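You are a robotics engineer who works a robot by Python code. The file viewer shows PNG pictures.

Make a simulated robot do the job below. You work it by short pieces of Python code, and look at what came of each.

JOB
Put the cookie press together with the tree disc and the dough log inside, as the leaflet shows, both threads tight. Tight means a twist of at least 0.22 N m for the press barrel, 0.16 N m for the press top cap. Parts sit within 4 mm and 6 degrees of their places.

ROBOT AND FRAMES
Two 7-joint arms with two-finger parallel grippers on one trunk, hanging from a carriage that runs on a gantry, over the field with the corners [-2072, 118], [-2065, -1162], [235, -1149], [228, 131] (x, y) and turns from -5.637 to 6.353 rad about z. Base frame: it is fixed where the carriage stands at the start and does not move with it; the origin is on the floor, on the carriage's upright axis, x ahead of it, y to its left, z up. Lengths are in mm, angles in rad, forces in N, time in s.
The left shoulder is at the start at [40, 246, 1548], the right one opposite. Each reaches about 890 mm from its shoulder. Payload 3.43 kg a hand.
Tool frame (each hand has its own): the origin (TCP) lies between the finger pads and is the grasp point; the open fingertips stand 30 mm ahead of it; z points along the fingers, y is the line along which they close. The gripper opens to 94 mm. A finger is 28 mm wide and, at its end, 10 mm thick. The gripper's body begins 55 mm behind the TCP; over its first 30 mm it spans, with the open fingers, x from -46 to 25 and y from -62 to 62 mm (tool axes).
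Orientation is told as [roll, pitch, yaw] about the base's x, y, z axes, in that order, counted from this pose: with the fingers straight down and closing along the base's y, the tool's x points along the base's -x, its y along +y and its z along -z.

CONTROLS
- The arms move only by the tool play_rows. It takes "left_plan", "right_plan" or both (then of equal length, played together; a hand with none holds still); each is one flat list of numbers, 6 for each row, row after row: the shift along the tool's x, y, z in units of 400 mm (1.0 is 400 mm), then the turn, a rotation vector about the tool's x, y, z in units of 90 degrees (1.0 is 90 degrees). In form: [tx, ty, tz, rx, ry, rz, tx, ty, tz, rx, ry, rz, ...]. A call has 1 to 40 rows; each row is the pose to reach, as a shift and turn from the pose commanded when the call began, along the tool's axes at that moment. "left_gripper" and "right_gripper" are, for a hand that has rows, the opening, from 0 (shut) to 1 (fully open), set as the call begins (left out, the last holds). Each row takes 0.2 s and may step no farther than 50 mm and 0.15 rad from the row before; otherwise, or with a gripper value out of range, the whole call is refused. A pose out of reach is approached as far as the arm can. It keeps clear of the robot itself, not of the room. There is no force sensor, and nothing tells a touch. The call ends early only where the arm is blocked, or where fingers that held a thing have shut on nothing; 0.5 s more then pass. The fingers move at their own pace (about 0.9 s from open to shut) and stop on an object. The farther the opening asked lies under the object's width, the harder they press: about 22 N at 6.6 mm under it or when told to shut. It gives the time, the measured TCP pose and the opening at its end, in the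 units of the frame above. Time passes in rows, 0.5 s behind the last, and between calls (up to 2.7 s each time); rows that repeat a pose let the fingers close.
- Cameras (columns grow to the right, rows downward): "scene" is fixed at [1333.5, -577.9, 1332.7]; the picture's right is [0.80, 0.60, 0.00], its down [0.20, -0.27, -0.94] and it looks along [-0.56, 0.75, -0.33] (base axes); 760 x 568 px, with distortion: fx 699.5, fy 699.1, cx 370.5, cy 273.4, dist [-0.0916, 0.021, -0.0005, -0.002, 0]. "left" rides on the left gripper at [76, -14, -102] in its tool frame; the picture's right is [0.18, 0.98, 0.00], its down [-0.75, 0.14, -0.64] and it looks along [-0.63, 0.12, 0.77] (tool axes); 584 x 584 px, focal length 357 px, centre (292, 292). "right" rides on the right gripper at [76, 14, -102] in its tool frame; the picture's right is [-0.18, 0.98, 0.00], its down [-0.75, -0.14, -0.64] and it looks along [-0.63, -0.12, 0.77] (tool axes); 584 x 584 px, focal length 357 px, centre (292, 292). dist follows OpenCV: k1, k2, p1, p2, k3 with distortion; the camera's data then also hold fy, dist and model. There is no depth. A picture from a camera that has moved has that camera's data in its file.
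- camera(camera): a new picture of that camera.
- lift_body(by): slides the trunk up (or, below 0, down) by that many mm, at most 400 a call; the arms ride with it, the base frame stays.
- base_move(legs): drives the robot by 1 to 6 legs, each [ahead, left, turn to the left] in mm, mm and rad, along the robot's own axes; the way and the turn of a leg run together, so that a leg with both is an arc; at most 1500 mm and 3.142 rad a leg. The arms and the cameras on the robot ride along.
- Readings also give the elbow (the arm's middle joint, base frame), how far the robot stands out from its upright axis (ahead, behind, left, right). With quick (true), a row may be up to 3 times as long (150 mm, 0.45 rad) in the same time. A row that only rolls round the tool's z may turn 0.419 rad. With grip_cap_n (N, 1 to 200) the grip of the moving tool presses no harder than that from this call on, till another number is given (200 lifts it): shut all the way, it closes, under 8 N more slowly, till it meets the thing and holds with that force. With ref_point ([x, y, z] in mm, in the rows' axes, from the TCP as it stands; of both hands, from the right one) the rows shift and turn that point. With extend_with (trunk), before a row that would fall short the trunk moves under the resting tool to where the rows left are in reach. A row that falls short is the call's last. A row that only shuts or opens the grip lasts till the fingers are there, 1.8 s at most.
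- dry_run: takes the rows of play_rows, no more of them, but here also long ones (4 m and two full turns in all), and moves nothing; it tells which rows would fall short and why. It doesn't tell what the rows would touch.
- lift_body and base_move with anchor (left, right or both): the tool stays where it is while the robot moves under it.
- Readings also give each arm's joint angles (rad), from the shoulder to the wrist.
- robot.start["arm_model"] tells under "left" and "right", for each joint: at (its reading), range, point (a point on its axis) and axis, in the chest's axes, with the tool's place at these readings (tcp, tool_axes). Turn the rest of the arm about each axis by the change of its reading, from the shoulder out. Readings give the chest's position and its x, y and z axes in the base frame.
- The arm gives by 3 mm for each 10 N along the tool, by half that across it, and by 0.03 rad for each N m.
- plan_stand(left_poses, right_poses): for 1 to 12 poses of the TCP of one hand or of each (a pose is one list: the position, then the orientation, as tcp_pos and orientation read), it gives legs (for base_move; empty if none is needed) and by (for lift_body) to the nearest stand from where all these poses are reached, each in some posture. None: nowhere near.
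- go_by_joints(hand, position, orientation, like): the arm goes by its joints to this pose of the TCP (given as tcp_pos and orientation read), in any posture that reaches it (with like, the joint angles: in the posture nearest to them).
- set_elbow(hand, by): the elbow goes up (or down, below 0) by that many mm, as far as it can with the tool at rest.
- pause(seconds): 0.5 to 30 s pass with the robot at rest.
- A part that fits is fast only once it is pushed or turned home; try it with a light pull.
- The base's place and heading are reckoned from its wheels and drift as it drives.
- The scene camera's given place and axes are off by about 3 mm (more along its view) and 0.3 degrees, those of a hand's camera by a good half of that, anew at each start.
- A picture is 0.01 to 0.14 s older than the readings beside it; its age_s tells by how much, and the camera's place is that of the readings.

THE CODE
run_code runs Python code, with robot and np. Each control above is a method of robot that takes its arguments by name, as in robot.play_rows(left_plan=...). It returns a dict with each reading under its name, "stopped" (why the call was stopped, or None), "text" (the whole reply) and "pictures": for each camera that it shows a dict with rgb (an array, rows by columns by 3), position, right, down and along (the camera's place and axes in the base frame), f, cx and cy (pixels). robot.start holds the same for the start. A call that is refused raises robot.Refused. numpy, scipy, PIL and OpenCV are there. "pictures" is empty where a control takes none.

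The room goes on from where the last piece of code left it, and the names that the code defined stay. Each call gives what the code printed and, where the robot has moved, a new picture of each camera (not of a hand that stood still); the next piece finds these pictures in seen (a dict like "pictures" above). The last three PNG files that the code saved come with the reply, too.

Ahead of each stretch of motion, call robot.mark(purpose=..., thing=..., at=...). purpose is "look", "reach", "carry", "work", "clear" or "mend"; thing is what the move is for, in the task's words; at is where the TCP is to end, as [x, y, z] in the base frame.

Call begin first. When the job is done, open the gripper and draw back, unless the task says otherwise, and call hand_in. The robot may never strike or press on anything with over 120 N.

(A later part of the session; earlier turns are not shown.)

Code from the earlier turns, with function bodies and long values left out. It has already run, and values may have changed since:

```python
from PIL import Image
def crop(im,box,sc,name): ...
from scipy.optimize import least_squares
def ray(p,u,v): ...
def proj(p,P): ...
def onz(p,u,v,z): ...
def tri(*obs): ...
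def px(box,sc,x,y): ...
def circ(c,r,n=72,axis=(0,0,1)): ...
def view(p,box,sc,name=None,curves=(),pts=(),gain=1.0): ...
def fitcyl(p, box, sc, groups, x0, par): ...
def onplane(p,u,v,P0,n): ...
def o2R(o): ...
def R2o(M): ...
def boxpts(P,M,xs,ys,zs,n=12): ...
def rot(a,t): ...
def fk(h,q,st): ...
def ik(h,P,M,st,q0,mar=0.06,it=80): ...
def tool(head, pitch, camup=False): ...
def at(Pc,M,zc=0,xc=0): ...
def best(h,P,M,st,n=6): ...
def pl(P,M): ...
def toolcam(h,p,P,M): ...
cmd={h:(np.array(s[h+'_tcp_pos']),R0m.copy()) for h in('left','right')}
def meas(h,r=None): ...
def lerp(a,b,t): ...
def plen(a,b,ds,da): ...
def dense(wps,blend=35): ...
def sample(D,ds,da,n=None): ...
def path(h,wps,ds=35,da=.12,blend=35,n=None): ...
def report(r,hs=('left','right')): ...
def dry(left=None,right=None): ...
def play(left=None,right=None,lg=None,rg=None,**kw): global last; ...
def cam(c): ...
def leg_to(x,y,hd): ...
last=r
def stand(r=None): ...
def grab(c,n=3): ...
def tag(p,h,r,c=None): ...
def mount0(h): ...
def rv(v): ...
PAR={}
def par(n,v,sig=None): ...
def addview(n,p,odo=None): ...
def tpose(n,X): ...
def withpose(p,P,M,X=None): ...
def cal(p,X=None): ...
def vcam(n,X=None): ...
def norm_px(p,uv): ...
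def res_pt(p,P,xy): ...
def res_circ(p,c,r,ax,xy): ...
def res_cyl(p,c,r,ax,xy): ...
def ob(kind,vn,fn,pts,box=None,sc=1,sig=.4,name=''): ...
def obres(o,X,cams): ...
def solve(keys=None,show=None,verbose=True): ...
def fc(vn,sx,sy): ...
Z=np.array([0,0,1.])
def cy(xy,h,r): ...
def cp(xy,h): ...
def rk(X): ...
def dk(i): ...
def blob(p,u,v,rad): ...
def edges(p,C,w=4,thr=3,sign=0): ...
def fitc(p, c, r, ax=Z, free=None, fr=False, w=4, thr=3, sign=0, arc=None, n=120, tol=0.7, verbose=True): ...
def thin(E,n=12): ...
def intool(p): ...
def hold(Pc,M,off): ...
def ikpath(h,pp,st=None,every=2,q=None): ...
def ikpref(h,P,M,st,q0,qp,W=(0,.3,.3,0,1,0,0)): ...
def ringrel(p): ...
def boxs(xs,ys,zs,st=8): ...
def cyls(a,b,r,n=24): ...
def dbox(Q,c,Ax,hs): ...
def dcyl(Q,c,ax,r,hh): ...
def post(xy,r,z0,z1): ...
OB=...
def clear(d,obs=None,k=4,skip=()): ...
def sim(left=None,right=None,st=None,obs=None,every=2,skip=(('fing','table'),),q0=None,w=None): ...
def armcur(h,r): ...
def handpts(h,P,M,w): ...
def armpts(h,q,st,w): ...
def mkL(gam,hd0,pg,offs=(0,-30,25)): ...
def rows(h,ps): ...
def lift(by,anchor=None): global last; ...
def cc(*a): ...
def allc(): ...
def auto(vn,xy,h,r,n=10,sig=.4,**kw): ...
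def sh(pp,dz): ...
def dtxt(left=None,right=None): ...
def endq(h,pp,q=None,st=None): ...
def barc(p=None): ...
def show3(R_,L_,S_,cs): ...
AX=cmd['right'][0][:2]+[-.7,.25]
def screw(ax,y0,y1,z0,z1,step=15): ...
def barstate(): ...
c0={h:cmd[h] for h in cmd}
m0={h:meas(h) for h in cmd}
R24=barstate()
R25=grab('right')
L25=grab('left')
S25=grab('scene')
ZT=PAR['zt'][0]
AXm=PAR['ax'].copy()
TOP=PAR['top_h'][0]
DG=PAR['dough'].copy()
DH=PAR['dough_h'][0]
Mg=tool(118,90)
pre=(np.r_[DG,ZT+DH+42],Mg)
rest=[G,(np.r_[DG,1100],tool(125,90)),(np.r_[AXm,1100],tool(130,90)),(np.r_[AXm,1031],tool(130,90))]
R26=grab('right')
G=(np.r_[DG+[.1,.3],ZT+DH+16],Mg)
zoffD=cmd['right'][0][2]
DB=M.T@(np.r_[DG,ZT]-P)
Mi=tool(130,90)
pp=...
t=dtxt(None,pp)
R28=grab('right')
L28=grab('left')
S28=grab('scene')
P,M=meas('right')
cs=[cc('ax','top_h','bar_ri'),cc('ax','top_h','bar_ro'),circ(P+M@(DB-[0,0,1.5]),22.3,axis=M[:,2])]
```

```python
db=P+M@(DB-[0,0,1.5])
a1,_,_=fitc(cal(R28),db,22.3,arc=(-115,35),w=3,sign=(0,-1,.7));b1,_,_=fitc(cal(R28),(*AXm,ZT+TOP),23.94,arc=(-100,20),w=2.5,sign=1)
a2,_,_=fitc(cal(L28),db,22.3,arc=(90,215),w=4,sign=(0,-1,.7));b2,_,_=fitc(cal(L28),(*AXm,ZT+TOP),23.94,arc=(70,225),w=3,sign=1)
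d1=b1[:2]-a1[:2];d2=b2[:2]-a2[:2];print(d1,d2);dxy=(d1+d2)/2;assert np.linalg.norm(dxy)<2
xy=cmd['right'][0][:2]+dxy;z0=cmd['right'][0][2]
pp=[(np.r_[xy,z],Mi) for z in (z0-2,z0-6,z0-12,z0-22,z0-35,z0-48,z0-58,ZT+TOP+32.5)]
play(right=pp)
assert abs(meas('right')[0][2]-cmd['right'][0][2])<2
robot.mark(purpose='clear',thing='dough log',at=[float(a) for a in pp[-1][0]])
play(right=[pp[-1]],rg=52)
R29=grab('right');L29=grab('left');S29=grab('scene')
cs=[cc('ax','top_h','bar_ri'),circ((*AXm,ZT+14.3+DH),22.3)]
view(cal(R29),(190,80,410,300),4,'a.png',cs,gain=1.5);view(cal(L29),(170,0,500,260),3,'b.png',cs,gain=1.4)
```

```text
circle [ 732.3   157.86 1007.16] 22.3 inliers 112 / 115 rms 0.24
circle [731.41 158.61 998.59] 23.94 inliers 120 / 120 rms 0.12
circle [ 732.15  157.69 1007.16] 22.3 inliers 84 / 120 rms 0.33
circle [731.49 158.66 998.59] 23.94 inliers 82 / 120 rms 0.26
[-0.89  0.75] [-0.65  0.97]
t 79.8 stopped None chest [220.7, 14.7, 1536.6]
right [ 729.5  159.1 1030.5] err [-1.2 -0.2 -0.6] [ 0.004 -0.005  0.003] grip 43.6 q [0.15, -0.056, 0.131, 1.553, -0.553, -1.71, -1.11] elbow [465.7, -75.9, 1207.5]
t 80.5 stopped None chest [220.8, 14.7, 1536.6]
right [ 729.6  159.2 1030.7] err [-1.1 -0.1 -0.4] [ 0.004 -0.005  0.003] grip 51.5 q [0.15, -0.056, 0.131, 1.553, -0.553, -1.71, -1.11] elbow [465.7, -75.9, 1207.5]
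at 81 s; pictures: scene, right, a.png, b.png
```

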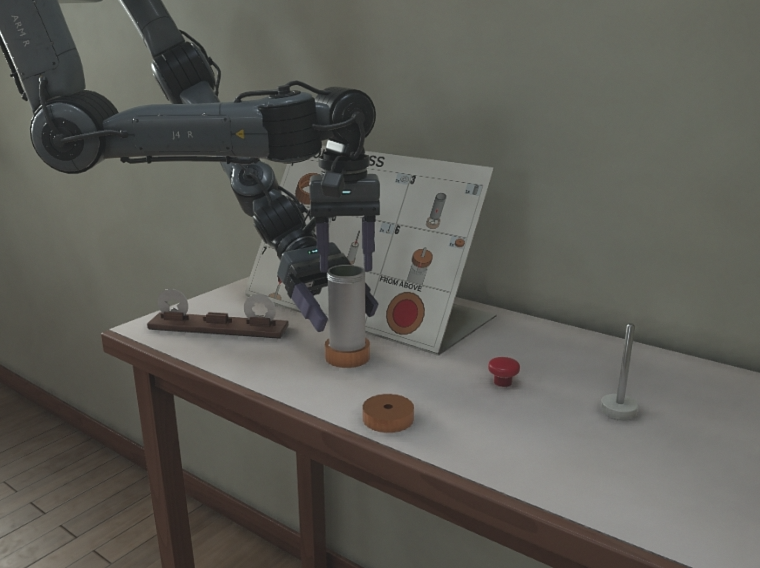

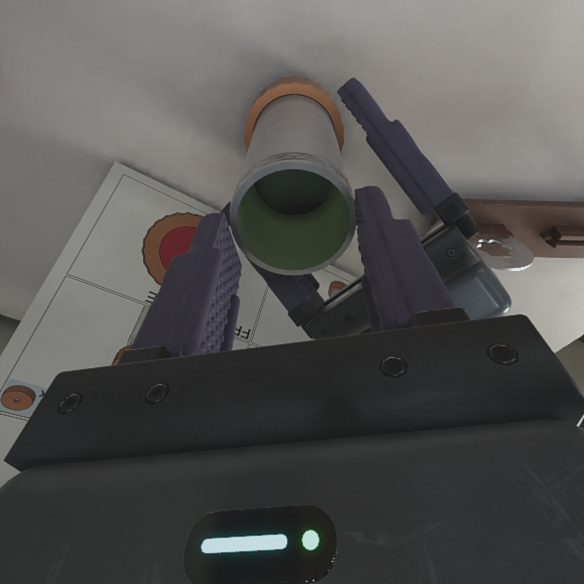

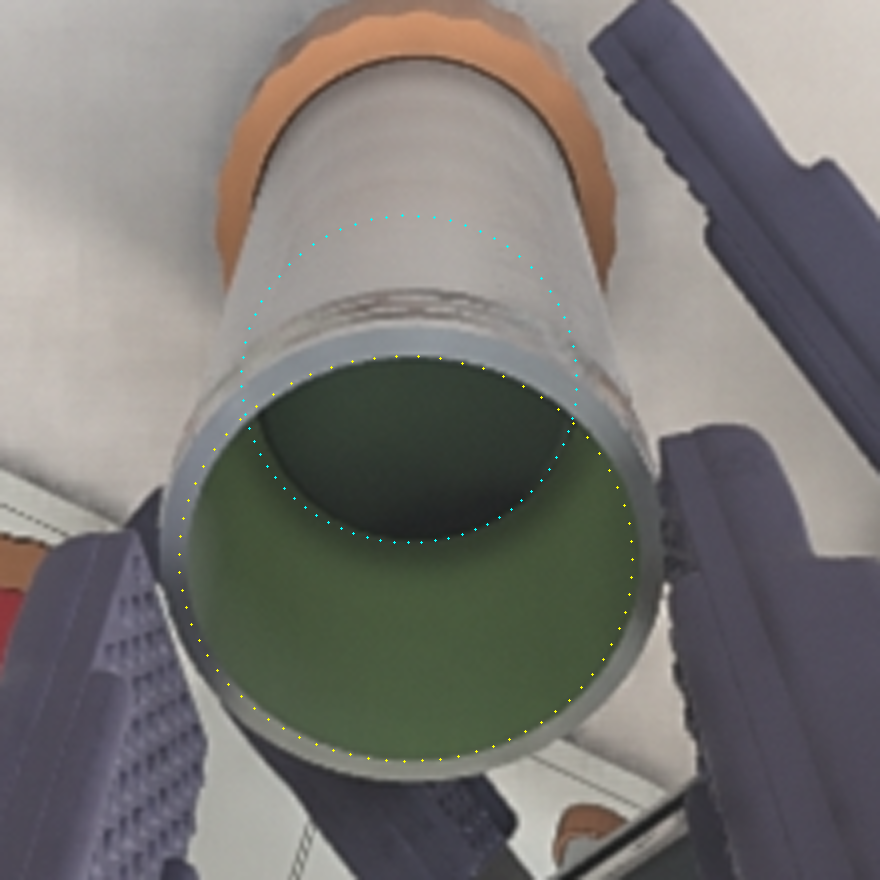

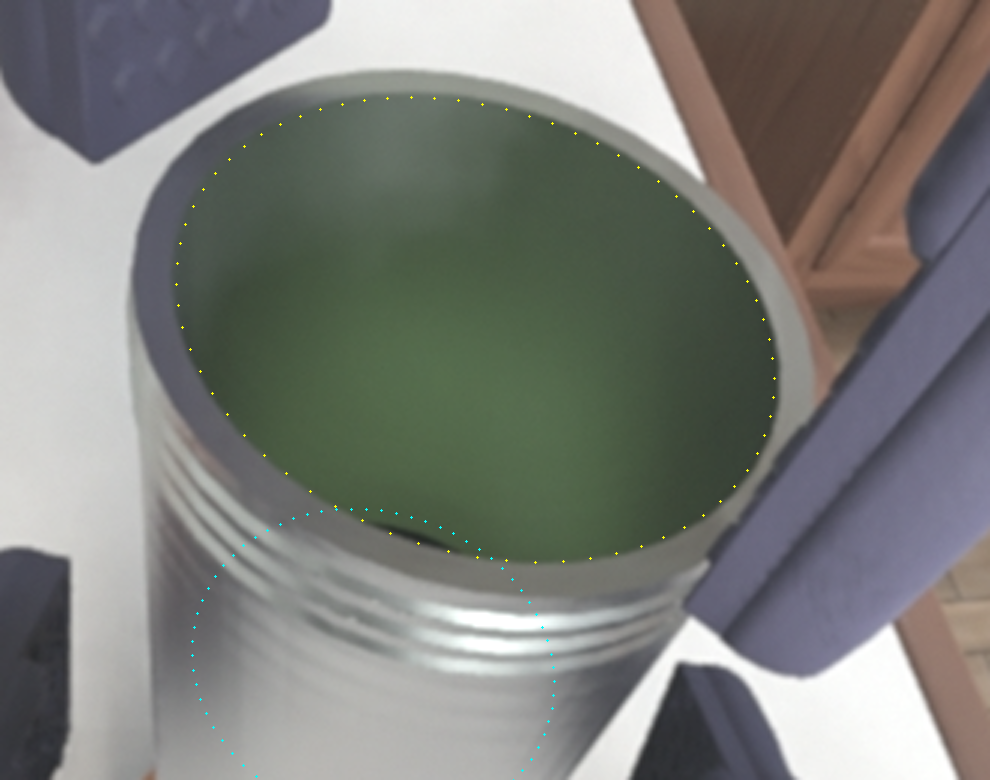

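```python
PL=PAR['plu'].copy();print(PL,PAR['plu_ht'],PAR['plu_r'],PAR['plu_h'],PAR['knob'])
OB.pop('dough');OB['knob']=post(PAR['knob'],23,0,33);OB['cap']=post(PAR['cap'],33,0,18);OB['plu']=post(PL,5,0,124)
q=np.array(last['left_joint angles'])
for dz in range(0,241,10):
    st=list(stand());st[3]-=dz;q,e=ik('left',*cmd['left'],st,q)
    if dz%30==0: print(dz,q,round(e,3),fk('left',q,st)[2][3],clear({k:v for k,v in armpts('left',q,st,80).items() if k in('elb','fore','j5','j6')},None,3))
for dz in(130,150):
  for p_ in(30,36):
    Mq=tool(30,p_);G=at((*PL,ZT+106),Mq,21);st=list(stand());st[3]-=dz
    print(dz,p_,ikpref('right',*G,st,[.8,.2,0,.5,0,-.3,0],np.zeros(7)))
Mq=tool(30,33);GP=at((*PL,ZT+106),Mq,21);fw=np.array([np.cos(np.radians(30)),np.sin(np.radians(30)),0])
DZ=150.
wr=[(cmd['right'][0]+[8,0,45],cmd['right'][1]),(np.array([880,170,1105.]),tool(35,66)@rot([0,0,1],-np.radians(55))),(GP[0]-55*fw+[0,0,DZ],Mq)]
pp=path('right',wr,da=.135)
print(dtxt(None,pp+[(GP[0]+[0,0,DZ],Mq)]));qq=sim(None,pp)
```

```text
[1115.99  245.85] [123.79] [23.22] [12.33] [955.21 227.86]
0 [ 0.5  -0.19 -1.32  0.6   0.03  0.1  -2.63] 0.0 [ 268.54  263.58 1252.59] [(62.9, 'j5', 'leaf'), (63.6, 'j6', 'leaf'), (65.5, 'j6', 'flower')]
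30 [ 0.49 -0.09 -1.31  0.84  0.01 -0.04 -2.62] 0.001 [ 248.26  289.53 1215.12] [(53.6, 'j5', 'leaf'), (63.7, 'j6', 'leaf'), (65.1, 'fore', 'leaf')]
60 [ 0.49 -0.03 -1.3   1.   -0.01 -0.15 -2.61] 0.001 [ 236.19  307.37 1183.18] [(46.2, 'j5', 'leaf'), (56.5, 'fore', 'leaf'), (63.9, 'j6', 'leaf')]
90 [ 0.5   0.02 -1.29  1.14 -0.04 -0.24 -2.6 ] 0.001 [ 228.2   321.47 1153.52] [(39.5, 'j5', 'leaf'), (44.5, 'fore', 'leaf'), (64.2, 'j6', 'leaf')]
120 [ 0.51  0.05 -1.27  1.25 -0.07 -0.32 -2.58] 0.001 [ 223.14  333.08 1125.19] [(33.5, 'fore', 'leaf'), (33.6, 'j5', 'leaf'), (64.6, 'j6', 'leaf')]
150 [ 0.53  0.08 -1.25  1.35 -0.1  -0.4  -2.56] 0.001 [ 220.49  342.81 1097.75] [(23.0, 'fore', 'leaf'), (27.7, 'j5', 'leaf'), (57.2, 'elb', 'wall')]
180 [ 0.54  0.1  -1.23  1.44 -0.14 -0.47 -2.53] 0.001 [ 219.94  350.98 1070.99] [(13.1, 'fore', 'leaf'), (22.3, 'j5', 'leaf'), (49.1, 'elb', 'wall')]
210 [ 0.56  0.11 -1.2   1.51 -0.19 -0.54 -2.5 ] 0.001 [ 221.34  357.76 1044.77] [(3.8, 'fore', 'leaf'), (17.2, 'j5', 'leaf'), (42.4, 'elb', 'wall')]
240 [ 0.58  0.11 -1.17  1.58 -0.24 -0.6  -2.46] 0.001 [ 224.6   363.19 1019.02] [(-1.8, 'fore', 'leaf'), (12.5, 'j5', 'leaf'), (37.1, 'elb', 'wall')]
130 30 (array([ 0.93,  0.21,  0.03,  0.25, -0.03, -0.15,  0.1 ]), np.float64(0.0009602581190665155))
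130 36 (array([ 1.  ,  0.19,  0.24,  0.18, -0.  , -0.25, -0.13]), np.float64(0.006217013137402636))
150 30 (array([ 0.82,  0.2 ,  0.06,  0.51, -0.03, -0.3 ,  0.1 ]), np.float64(0.00022060163833581174))
150 36 (array([ 0.88,  0.2 ,  0.09,  0.46, -0.04, -0.41,  0.07]), np.float64(0.000723148075183308))
every row is in reach
0 r [ 733.  159. 1042.] [ 0.16 -0.07  0.15  1.57 -0.56 -1.75 -1.12] 0.001 [(13.1, 'fing', 'press')] gap 27
2 r [ 761.  161. 1081.] [ 0.2  -0.09  0.21  1.63 -0.52 -1.78 -1.1 ] 0.0 [(49.1, 'fing', 'press')] gap 53
4 r [ 807.  165. 1090.] [ 0.23 -0.03  0.22  1.61 -0.44 -1.63 -0.97] 0.0 [(58.4, 'fing', 'press')] gap 93
6 r [ 853.  168. 1100.] [ 0.26  0.03  0.19  1.57 -0.33 -1.48 -0.84] 0.0 [(92.2, 'fing', 'press')] gap 132
8 r [ 897.  174. 1107.] [ 0.3   0.06  0.2   1.5  -0.22 -1.33 -0.73] 0.0 [(132.9, 'fing', 'press')] gap 170
10 r [ 936.  183. 1112.] [ 0.35  0.02  0.28  1.42 -0.15 -1.16 -0.66] 0.0 [(158.2, 'fing', 'leaf')] gap 173
12 r [ 975.  192. 1117.] [ 0.42 -0.02  0.37  1.31 -0.09 -0.98 -0.59] 0.0 [(162.9, 'fing', 'plu')] gap 169
14 r [1014.  201. 1122.] [ 0.51 -0.04  0.45  1.17 -0.04 -0.79 -0.5 ] 0.0 [(142.4, 'fing', 'plu')] gap 164
16 r [1047.  208. 1127.] [ 0.6  -0.05  0.52  1.03  0.01 -0.6  -0.42] 0.0 [(129.9, 'fing', 'plu')] gap 164
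17 r [1053.  210. 1127.] [ 0.62 -0.05  0.54  0.99  0.01 -0.57 -0.41] 0.001 [(128.3, 'fing', 'plu')] gap 164
at 81 s; pictures: scene
```

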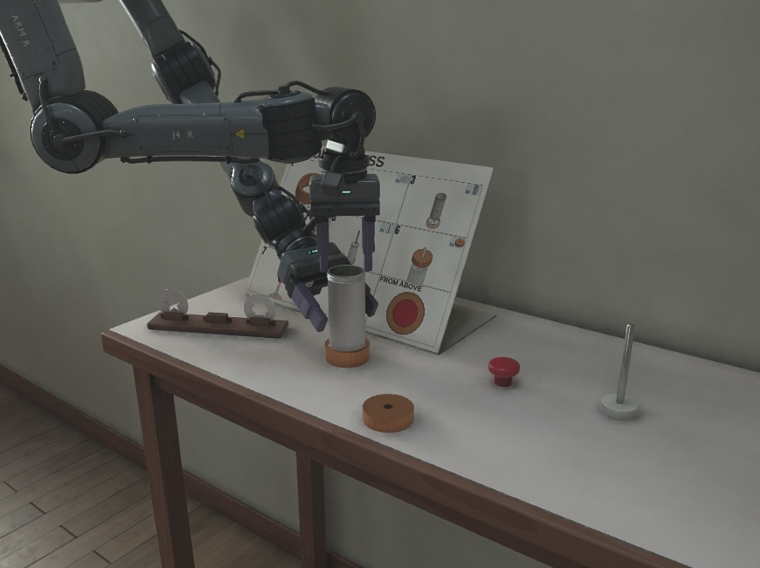

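```python
st=list(stand());st[3]-=DZ
q=np.array(last['left_joint angles'])
for dz in range(0,151,10): q,e=ik('left',*cmd['left'],[*st[:3],stand()[3]-dz],q)
q2=sim(None,sample(dense([(GP[0]-55*fw,Mq),GP]),25,.1),st=st,q0=dict(left=q,right=qq['right']),every=1,w=dict(right=36))
for hd_ in(55,70):
    Mq2=tool(hd_,33);top=at((*AXm,ZT+106+DZ),Mq2,21)
    W=[(GP[0]+[0,0,DZ],Mq),top,at((*AXm,ZT+106+88),Mq2,21)]
    p2=sample(dense(W,5),45,.13);print(hd_,dtxt(None,pp[1::2]+p2))
    sim(None,p2,q0=dict(left=np.array(last['left_joint angles']),right=q2['right']),every=3,w=dict(right=24))
```

```text
0 r [1058.  213.  977.] [ 0.64 -0.04  0.53  0.96  0.02 -0.55 -0.41] 0.001 [(33.4, 'fing', 'plu')] gap 86
1 r [1069.  219.  977.] [ 0.69 -0.02  0.53  0.87  0.02 -0.52 -0.41] 0.0 [(23.0, 'fing', 'plu')] gap 90
2 r [1085.  228.  977.] [ 0.77  0.03  0.53  0.71  0.03 -0.45 -0.4 ] 0.0 [(13.3, 'fing', 'plu')] gap 99
3 r [1095.  234.  977.] [ 0.84  0.06  0.52  0.58  0.03 -0.4  -0.4 ] 0.0 [(13.0, 'fing', 'plu')] gap 109
4 r [1101.  237.  977.] [ 0.88  0.08  0.52  0.49  0.03 -0.36 -0.4 ] 0.0 [(13.0, 'fing', 'plu')] gap 116
55 every row is in reach
0 r [1087.  234. 1127.] [ 0.8   0.04  0.53  0.66  0.02 -0.44 -0.41] 0.0 [(115.9, 'fing', 'plu')] gap 193
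3 r [ 981.  208. 1127.] [ 0.43 -0.16  0.55  1.32 -0.15 -0.71 -0.41] 0.0 [(137.3, 'cam', 'press')] gap 145
6 r [ 862.  179. 1127.] [ 0.14 -0.34  0.59  1.73 -0.43 -0.84 -0.35] 0.0 [(112.2, 'cam', 'press')] gap 110
9 r [ 743.  149. 1127.] [-0.21 -0.34  0.46  2.03 -0.68 -0.79 -0.1 ] 0.0 [(100.4, 'fing', 'press')] gap 62
12 r [ 721.  144. 1065.] [-0.27 -0.33  0.45  1.9  -0.63 -0.63 -0.21] 0.0 [(38.4, 'fing', 'press')] gap 30
70 every row is in reach
0 r [1086.  233. 1127.] [ 0.79  0.04  0.53  0.68  0.   -0.45 -0.41] 0.001 [(116.0, 'fing', 'plu')] gap 193
3 r [ 971.  204. 1127.] [ 0.42 -0.15  0.61  1.34 -0.32 -0.77 -0.38] 0.0 [(138.0, 'cam', 'press')] gap 153
6 r [ 841.  171. 1127.] [ 0.2  -0.33  0.77  1.72 -0.88 -0.92 -0.23] 0.0 [(120.9, 'cam', 'press')] gap 116
9 r [ 725.  142. 1110.] [-0.04 -0.34  0.76  1.9  -1.29 -0.8  -0.  ] 0.0 [(83.1, 'fing', 'press')] gap 42
11 r [ 725.  142. 1065.] [-0.06 -0.34  0.75  1.77 -1.16 -0.74 -0.18] 0.0 [(38.4, 'fing', 'press')] gap 34
at 81 s; pictures: scene
```

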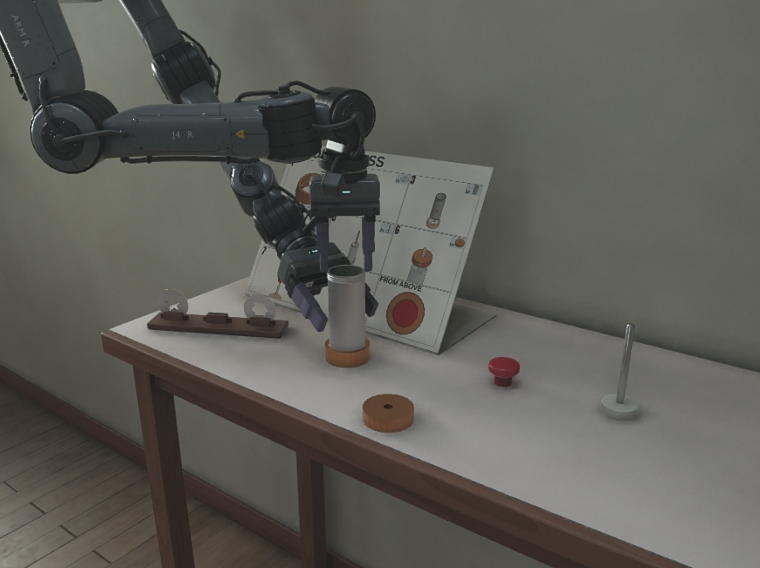

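```python
robot.mark(purpose='reach',thing='plunger',at=[float(a) for a in GP[0]])
play(right=pp,rg=36)
R30=grab('right');addview('R30',R30)
def lift2(by,anchor=None):
    c0={h:cmd[h] for h in cmd};m0={h:meas(h) for h in cmd}
    try: lift(by,anchor)
    except RuntimeError:
        for h in cmd: cmd[h]=meas(h)
        raise
    for h in cmd: cmd[h]=((meas(h)[0] if h==anchor else (m0[h][0]+[0,0,by-1]+meas(h)[0])/2)+[0,0,.6],c0[h][1])
lift2(-DZ,'left')
R31=grab('right');S31=grab('scene');addview('R31',R31)
cs=[cc('plu','plu_h','plu_r'),cc('plu',0,'plu_r'),cc('plu','plu_ht',5),cc('plu',60,5)]
view(cal(R31),(190,0,420,340),4,'a.png',cs,gain=1.5)
```

```text
t 84.6 stopped None chest [220.7, 14.7, 1536.6]
right [1052.4  208.5 1128.9] err [-0.7 -1.   1.4] [0.001 0.    0.006] grip 35.5 q [0.613, -0.042, 0.522, 1.0, 0.003, -0.572, -0.386] elbow [576.4, 3.4, 1272.6]
dz -150.5999999999999 None
t 87.2 stopped None chest [220.1, 14.8, 1386.0]
left [712.9 162.2 942.2] err [ 0.9 -0.7 -0.2] [0.003 0.005 0.001] grip 80.4 q [0.532, 0.075, -1.253, 1.347, -0.101, -0.405, -2.555] elbow [219.4, 341.2, 1099.2]
right [1052.8  209.1  978.7] err [-0.3 -0.4  1.8] [-0.     0.001 -0.002] grip 35.5 q [0.621, -0.054, 0.541, 0.998, 0.017, -0.569, -0.414] elbow [575.5, 5.5, 1127.3]
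at 87 s; pictures: scene, right, a.png
```

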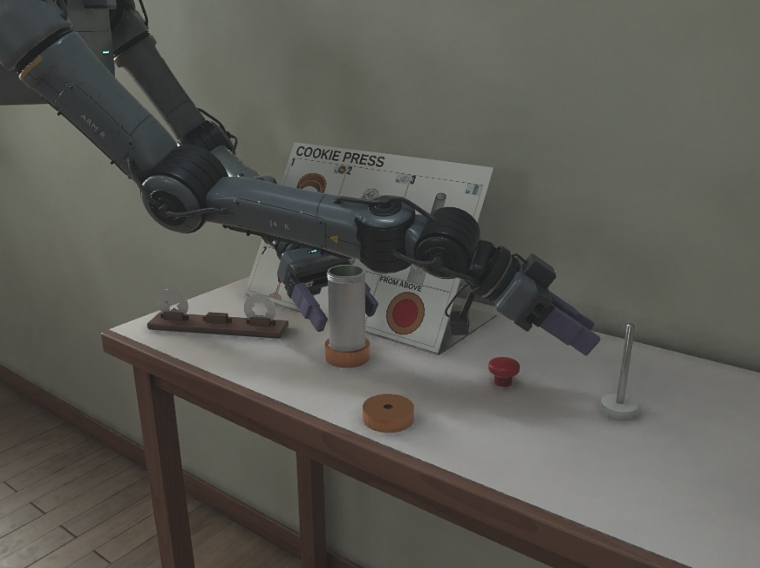

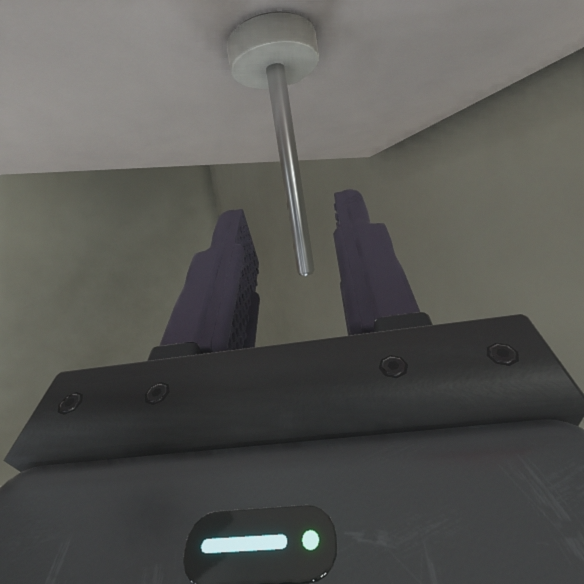

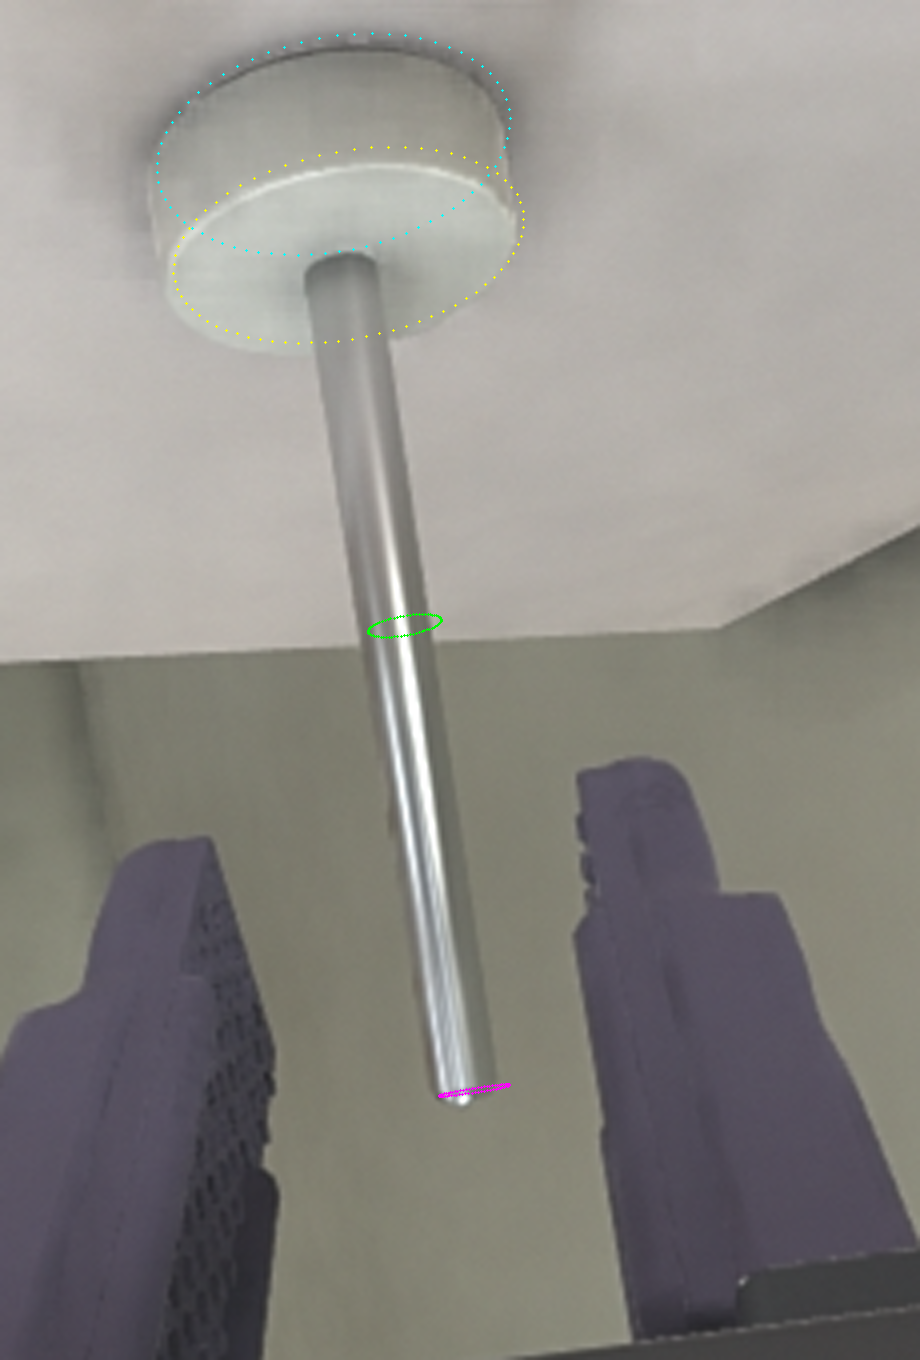

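```python
b=(190,0)
ob('c','R31',cy('plu',0,'plu_r'),[(360,45),(270,60),(195,100),(440,57),(492,100)],b,4,.6,name='plub')
ob('c','R31',cy('plu','plu_h','plu_r'),[(165,275),(518,225),(380,160),(270,178),(270,353),(430,330)],b,4,.6,name='plu')
ob('p','R31',cp('plu','plu_ht'),(470,1105),b,4,.6,name='plut')
solve(show=['plu','plu_h','plu_r','plu_ht','zt','vR31'])
PL=PAR['plu'].copy();Pt,Mt=tpose('R31',PAR)
GP=(cmd['right'][0]+at((*PL,ZT+106),Mq,21)[0]-Pt,Mq);print(GP[0])
pp=path('right',[GP],ds=20);t=dtxt(None,pp);assert 'every' in t
play(right=pp)
R32=grab('right');S32=grab('scene');P,M=meas('right')
print('rod in tool',M.T@(np.r_[PL,ZT+106]-P))
fp=boxpts(P,M,(-14,14),(-28,-18),(3,30),8)
view(cal(S32),(570,300,670,430),8,'a.png',[fp,cc('plu','plu_ht',5),cc('plu','plu_h','plu_r')],gain=1.6)
view(cal(R32),(200,100,400,340),4,'b.png',[cc('plu','plu_ht',5),cc('plu',60,5)],gain=1.5)
```

```text
zt [860.25] +- [0.36]
plu [1116.33  245.26] +- [0.55 0.47]
plu_h [12.56] +- [0.19]
plu_r [23.38] +- [0.16]
plu_ht [124.68] +- [0.49]
vR31 [-0.2127  0.2968 -0.7027  0.0001  0.0007  0.0002] +- [0.44 0.42 0.37]
rms> [('Ra', '', 1.62), ('S', 'f', 0.98), ('S11', 'bar2', 0.82)]
[1101.09  235.85  978.4 ]
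t 88.7 stopped None chest [220.1, 14.8, 1386.3]
right [1101.9  236.4  978.6] err [0.8 0.5 0.2] [ 0.002 -0.002  0.001] grip 35.5 q [0.881, 0.086, 0.52, 0.492, 0.031, -0.358, -0.403] elbow [649.8, 10.3, 1194.3]
rod in tool [ 1.35  0.43 21.02]
at 89 s; pictures: scene, right, a.png, b.png
```

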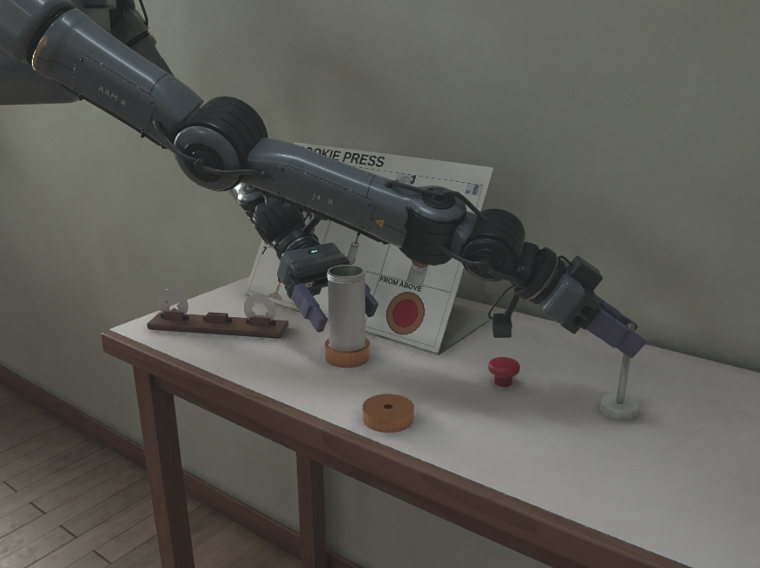

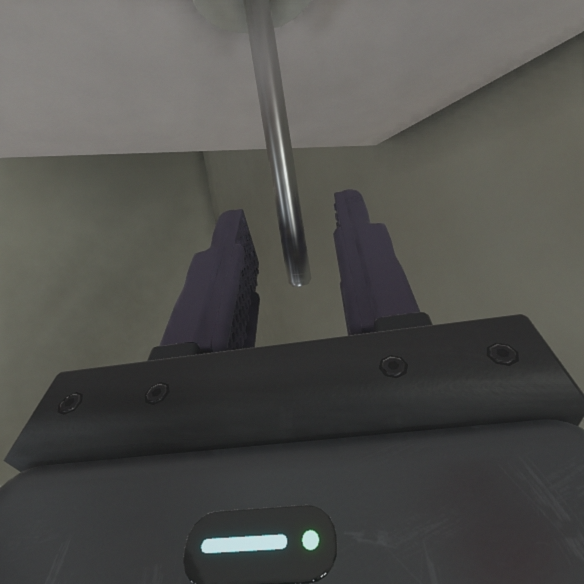

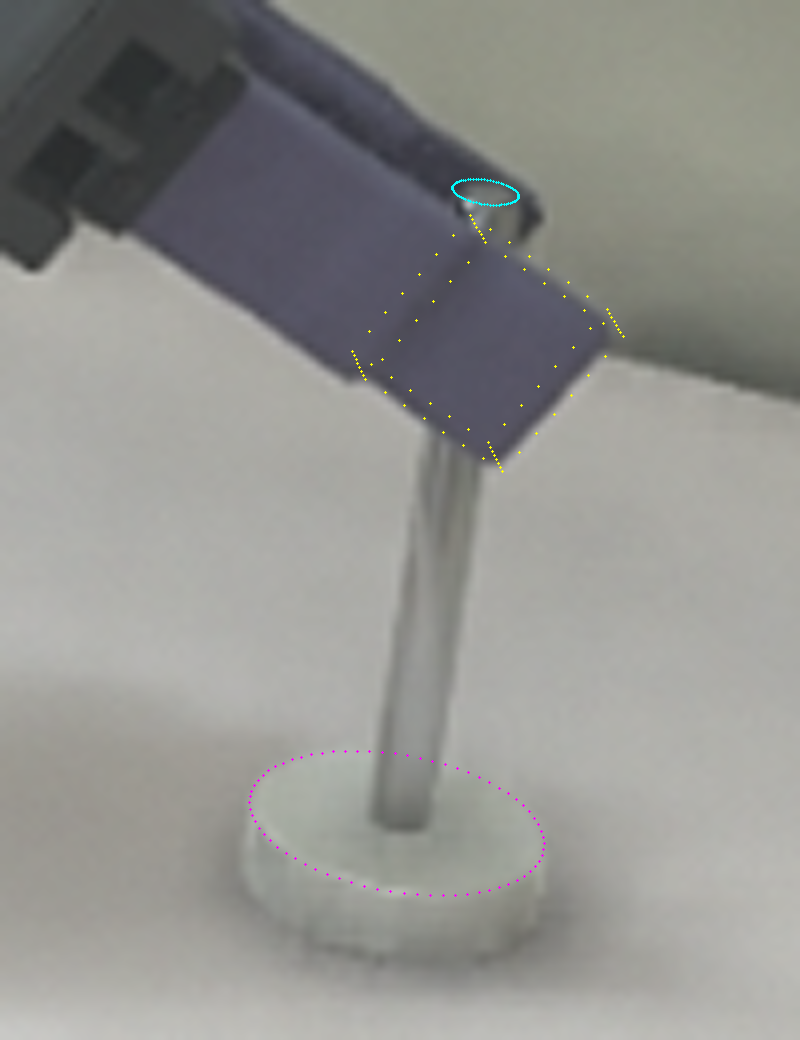

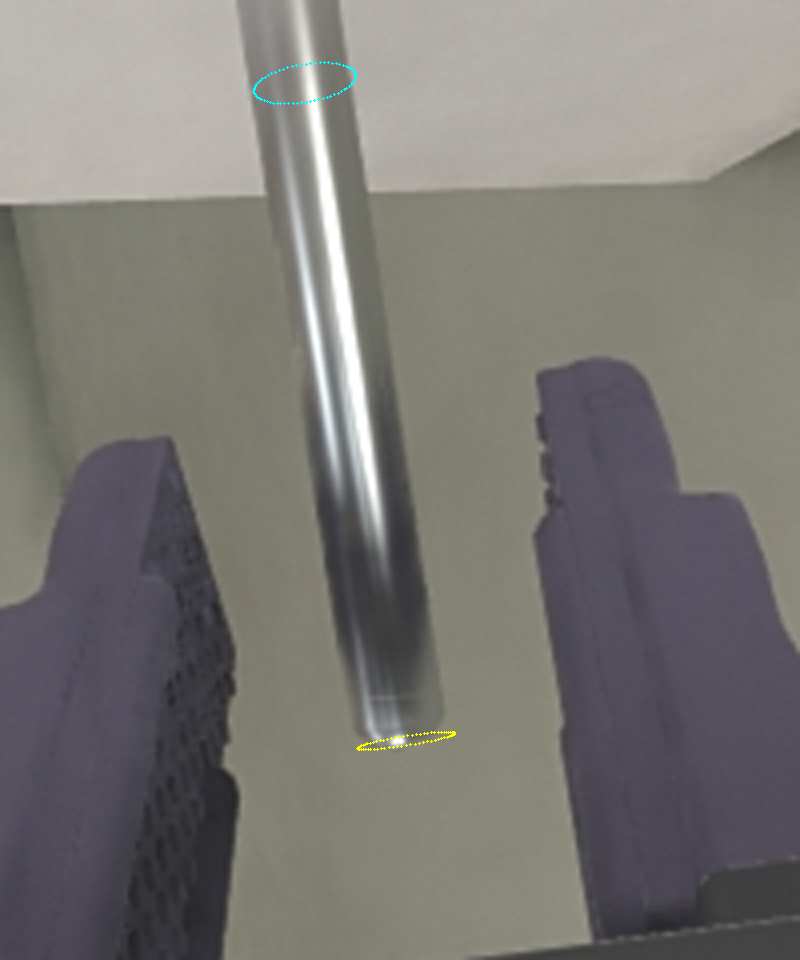

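```python
play(right=[cmd['right']],rg=0,grip_cap_n=200)
assert 6<last['right_grip_width']<12
P,M=meas('right');PB=M.T@(np.r_[PL,ZT]-P);PB[1]=0;PA=M.T@Z;print('plunger bottom in tool',PB)
R33=grab('right')
Mq2=tool(62,33)
robot.mark(purpose='carry',thing='plunger',at=[float(a) for a in hold((*AXm,ZT+88.5),Mq2,PB)[0]])
lift2(DZ+2,'left')
pp=path('right',[hold((*(AXm+[30,7]),ZT+TOP+16),Mq2,PB),hold((*AXm,ZT+TOP+7),Mq2,PB)],blend=15)
t=dtxt(None,pp+[hold((*AXm,ZT+86),Mq2,PB)]);print(t);assert 'every' in t
play(right=pp)
R34=grab('right');L34=grab('left');S34=grab('scene');P,M=meas('right')
cs=[cc('ax','top_h','bar_ri'),cc('ax','top_h','bar_ro'),circ(P+M@PB,23.3,axis=M@PA),circ(P+M@(PB+12.5*PA),23.3,axis=M@PA)]
view(cal(L34),(170,0,500,260),4,'b.png',cs,gain=1.4);view(cal(S34),(300,170,400,300),8,'c.png',cs,gain=1.7)
Image.fromarray(np.hstack([view(p,(180,0,380,320),3,gain=1.6) for p in(R33,R34)])).save('a.png')
```

```text
t 89.4 stopped None chest [220.2, 14.8, 1386.3]
right [1101.8  236.5  978.5] err [0.7 0.6 0.1] [ 0.    -0.    -0.001] grip 9.2 q [0.88, 0.086, 0.52, 0.496, 0.031, -0.358, -0.403] elbow [647.5, 13.1, 1193.2]
plunger bottom in tool [90.11  0.   78.71]
dz 151.10000000000014 None
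t 92.3 stopped None chest [220.9, 15.2, 1537.4]
left [712.7 162.7 941.3] err [-0.2  0.5 -1.5] [0.002 0.004 0.   ] grip 80.4 q [0.496, -0.204, -1.311, 0.578, 0.023, 0.105, -2.637] elbow [271.4, 260.0, 1256.1]
right [1101.4  236.5 1128.6] err [ 0.3  0.6 -0.9] [ 0.    -0.    -0.001] grip 9.2 q [0.88, 0.089, 0.508, 0.492, 0.03, -0.356, -0.391] elbow [651.5, 10.8, 1347.4]
every row is in reach
t 95.6 stopped None chest [219.6, 14.9, 1536.9]
right [ 722.9  142.3 1123.3] err [-0.6 -1.2 -0.7] [0.004 0.001 0.   ] grip 9.2 q [-0.257, -0.162, 0.421, 2.023, -0.864, -0.705, 0.11] elbow [345.5, -146.9, 1205.3]
at 96 s; pictures: scene, right, b.png, c.png, a.png
```

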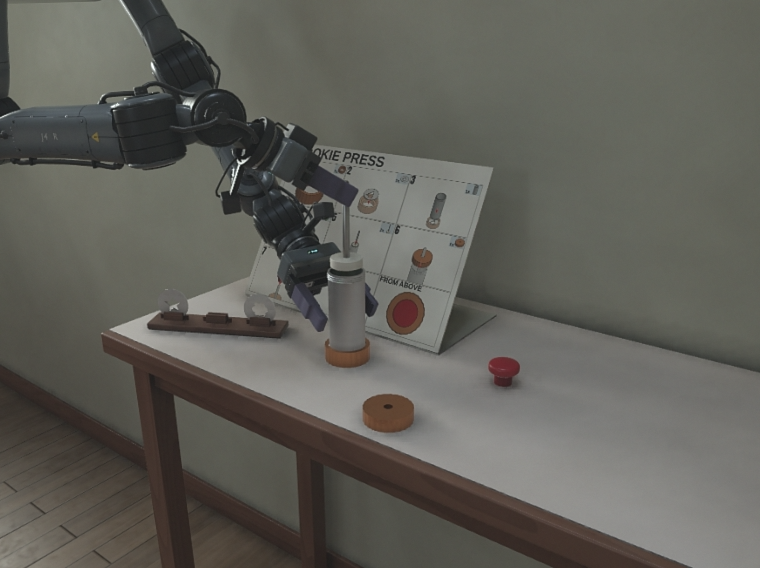

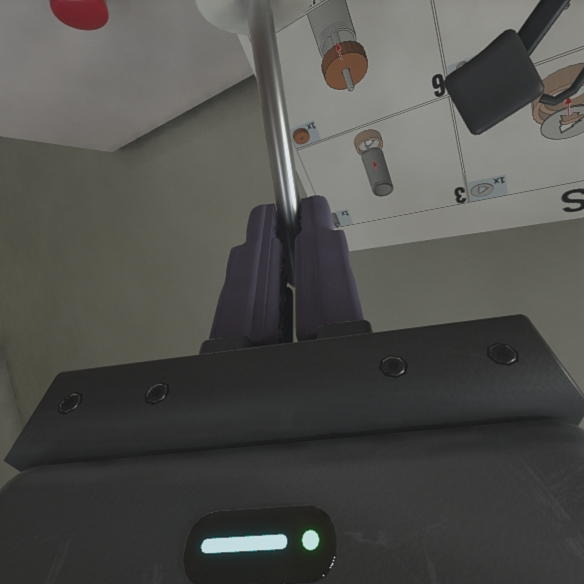

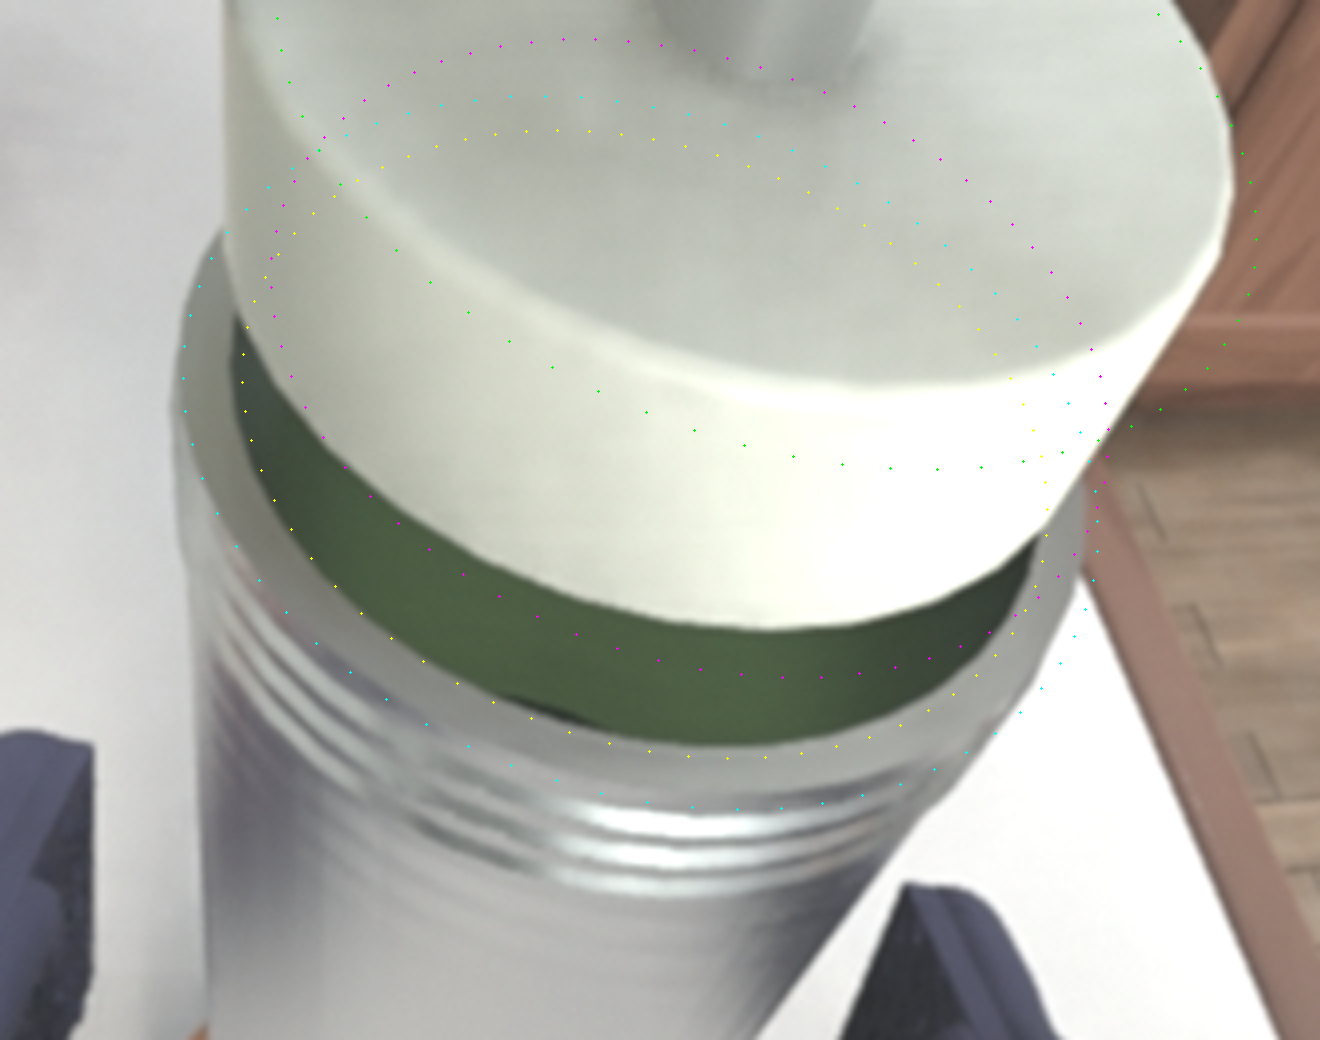

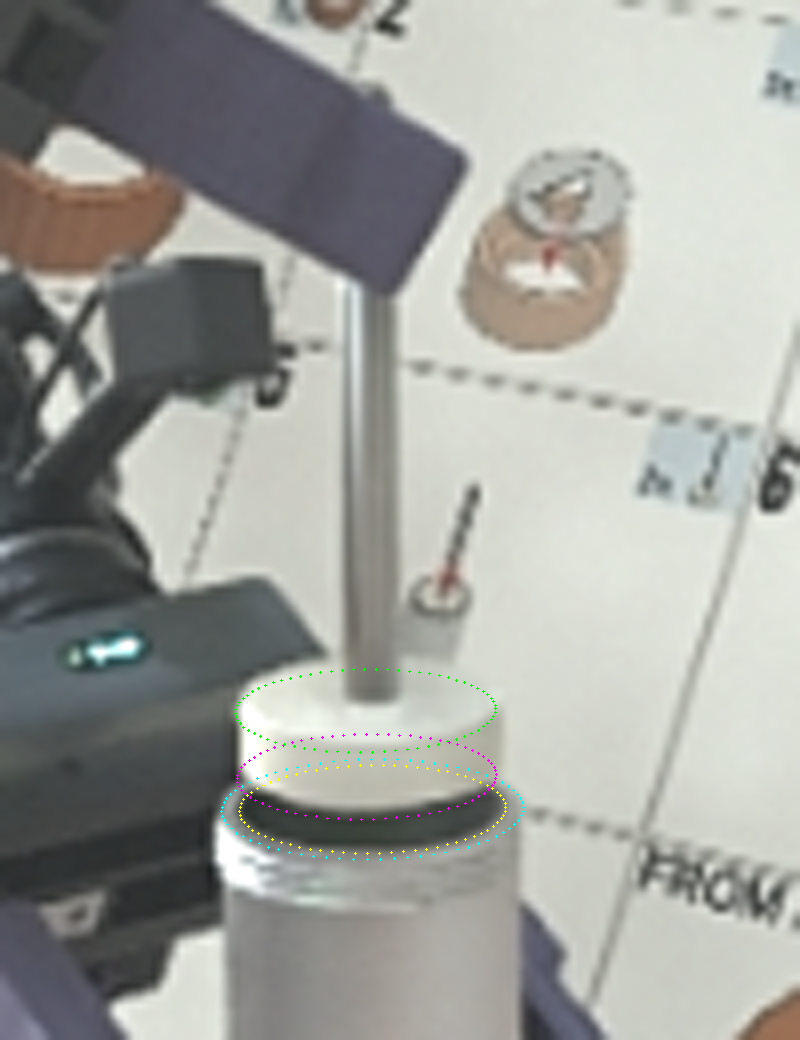

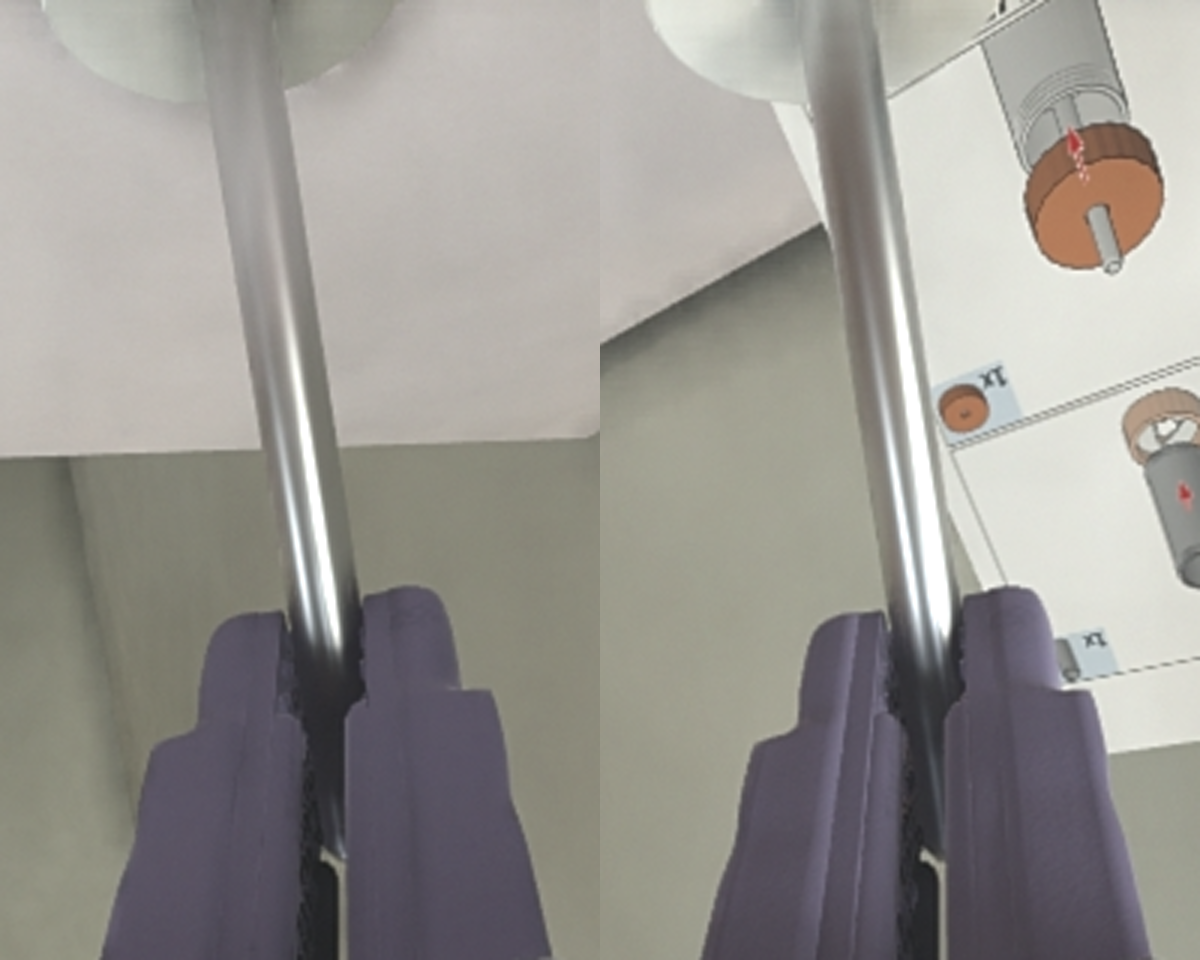

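```python
pc=cal(L34);b=(170,0)
rim,_,_=fitc(pc,(*(AXm+[.3,.6]),ZT+TOP),23.97,arc=(70,225),w=4,sign=1,free=np.eye(3))
rim2,_,_=fitc(pc,(*(AXm+[.3,.6]),ZT+TOP),23.97,arc=(70,225),w=4,sign=1)
side=norm_px(pc,[px(b,4,*a) for a in[(223,40),(223,180),(1200,290),(1110,425)]])
bot=norm_px(pc,[px(b,4,*a) for a in[(272,378),(322,445),(395,507),(480,558),(575,598),(675,622),(770,631),(860,624),(940,600),(1000,568)]])
for r_ in(23.2,23.5):
    f=least_squares(lambda x:np.r_[res_cyl(pc,x,r_,Z,side),res_circ(pc,x,r_-.25,Z,bot)],P+M@PB);print(r_,f.x,np.round(f.fun,1),'offset',rim-f.x,rim2-f.x)
ps=cal(S34);im=ps['rgb'].mean(2)
for row in(262,264,266,271,273,275,286,290):
    g=np.abs(np.gradient(im[row,322:372]));print(row,np.round(im[row,324:334]).astype(int),np.round(im[row,358:369]).astype(int))
for z,r_ in((ZT+TOP+14,23.4),(ZT+TOP-20,27)):
    q=proj(ps,circ((*AXm,z),r_,200));print(q[q[:,0].argmin()],q[q[:,0].argmax()])
```

```text
circle [731.86 159.03 999.12] 23.97 inliers 116 / 117 rms 0.11
circle [732.24 158.89 998.59] 23.97 inliers 113 / 118 rms 0.26
23.2 [ 731.08  160.17 1007.45] [-0.3 -0.1 -0.6 -0.6  0.5  0.7  0.  -0.5 -0.5 -0.6 -0.2  0.3  0.5  1.1] offset [ 0.78 -1.14 -8.33] [ 1.16 -1.28 -8.86]
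23.5 [ 731.93  159.77 1006.8 ] [-0.3 -0.1 -0.6 -0.6  0.5  0.7  0.  -0.5 -0.5 -0.6 -0.2  0.3  0.5  1.1] offset [-0.07 -0.73 -7.68] [ 0.31 -0.88 -8.21]
262 [ 47  47  46  46  41  48 135 163 149 140] [103 103 101 100 106 122 124 124 124 124 124]
264 [ 44  44  44  44  40  47 136 162 147 137] [103 102 101 100 107 122 123 123 123 123 122]
266 [ 42  41  40  39  35  37 110 157 151 135] [101  99  99 102 112 123 124 122 123 122 124]
271 [36 31 31 68 91 64 32 30 33 35] [ 42  42  43  47  63  88  93 103  96  86 100]
273 [ 29  26  52 139 118  84  73  55  35  35] [ 40  46  58  82  91  89  89 115 124 121 122]
275 [ 28  26  57 150 205 210 130  92  79  75] [ 89  95  95  93  94  90  91 114 121 122 120]
286 [ 71  83 106 111  91  83  81  81  79  77] [100 100  98  96  95  94  91  66  59  57  79]
290 [129 130 132 125  89  75  77  77  78  76] [100 100  98  97  95  93  91  71  59  55  53]
[329.66 261.68] [362.28 261.35]
[327.68 283.92] [364.9  283.52]
at 96 s; pictures: none, as the robot has not moved
```

```python
c=cmd['right'][0];zrim=c[2]-7.7
play(right=[(c+[0,-.5,-3],Mq2),(c+[0,-.7,-6],Mq2)])
L35=grab('left');pc=cal(L35)
def plufit(pc,x0):
    rim,_,_=fitc(pc,(731.9,159,999.1),23.97,arc=(80,220),w=3,sign=1,verbose=False)
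    return rim
view(pc,(170,0,500,260),4,'b.png',[circ((731.86,159.03,999.12),23.97),circ((731.86,159.03,1000.8),23.25),circ((731.86,159.03,1012),23.5)],gain=1.2)
```

```text
t 96.2 stopped None chest [219.6, 14.8, 1536.9]
right [ 722.2  142.4 1117.8] err [-1.3 -0.4 -0.2] [0.004 0.001 0.   ] grip 9.2 q [-0.262, -0.164, 0.421, 2.009, -0.85, -0.693, 0.091] elbow [340.6, -150.7, 1204.5]
at 96 s; pictures: scene, right, b.png
```

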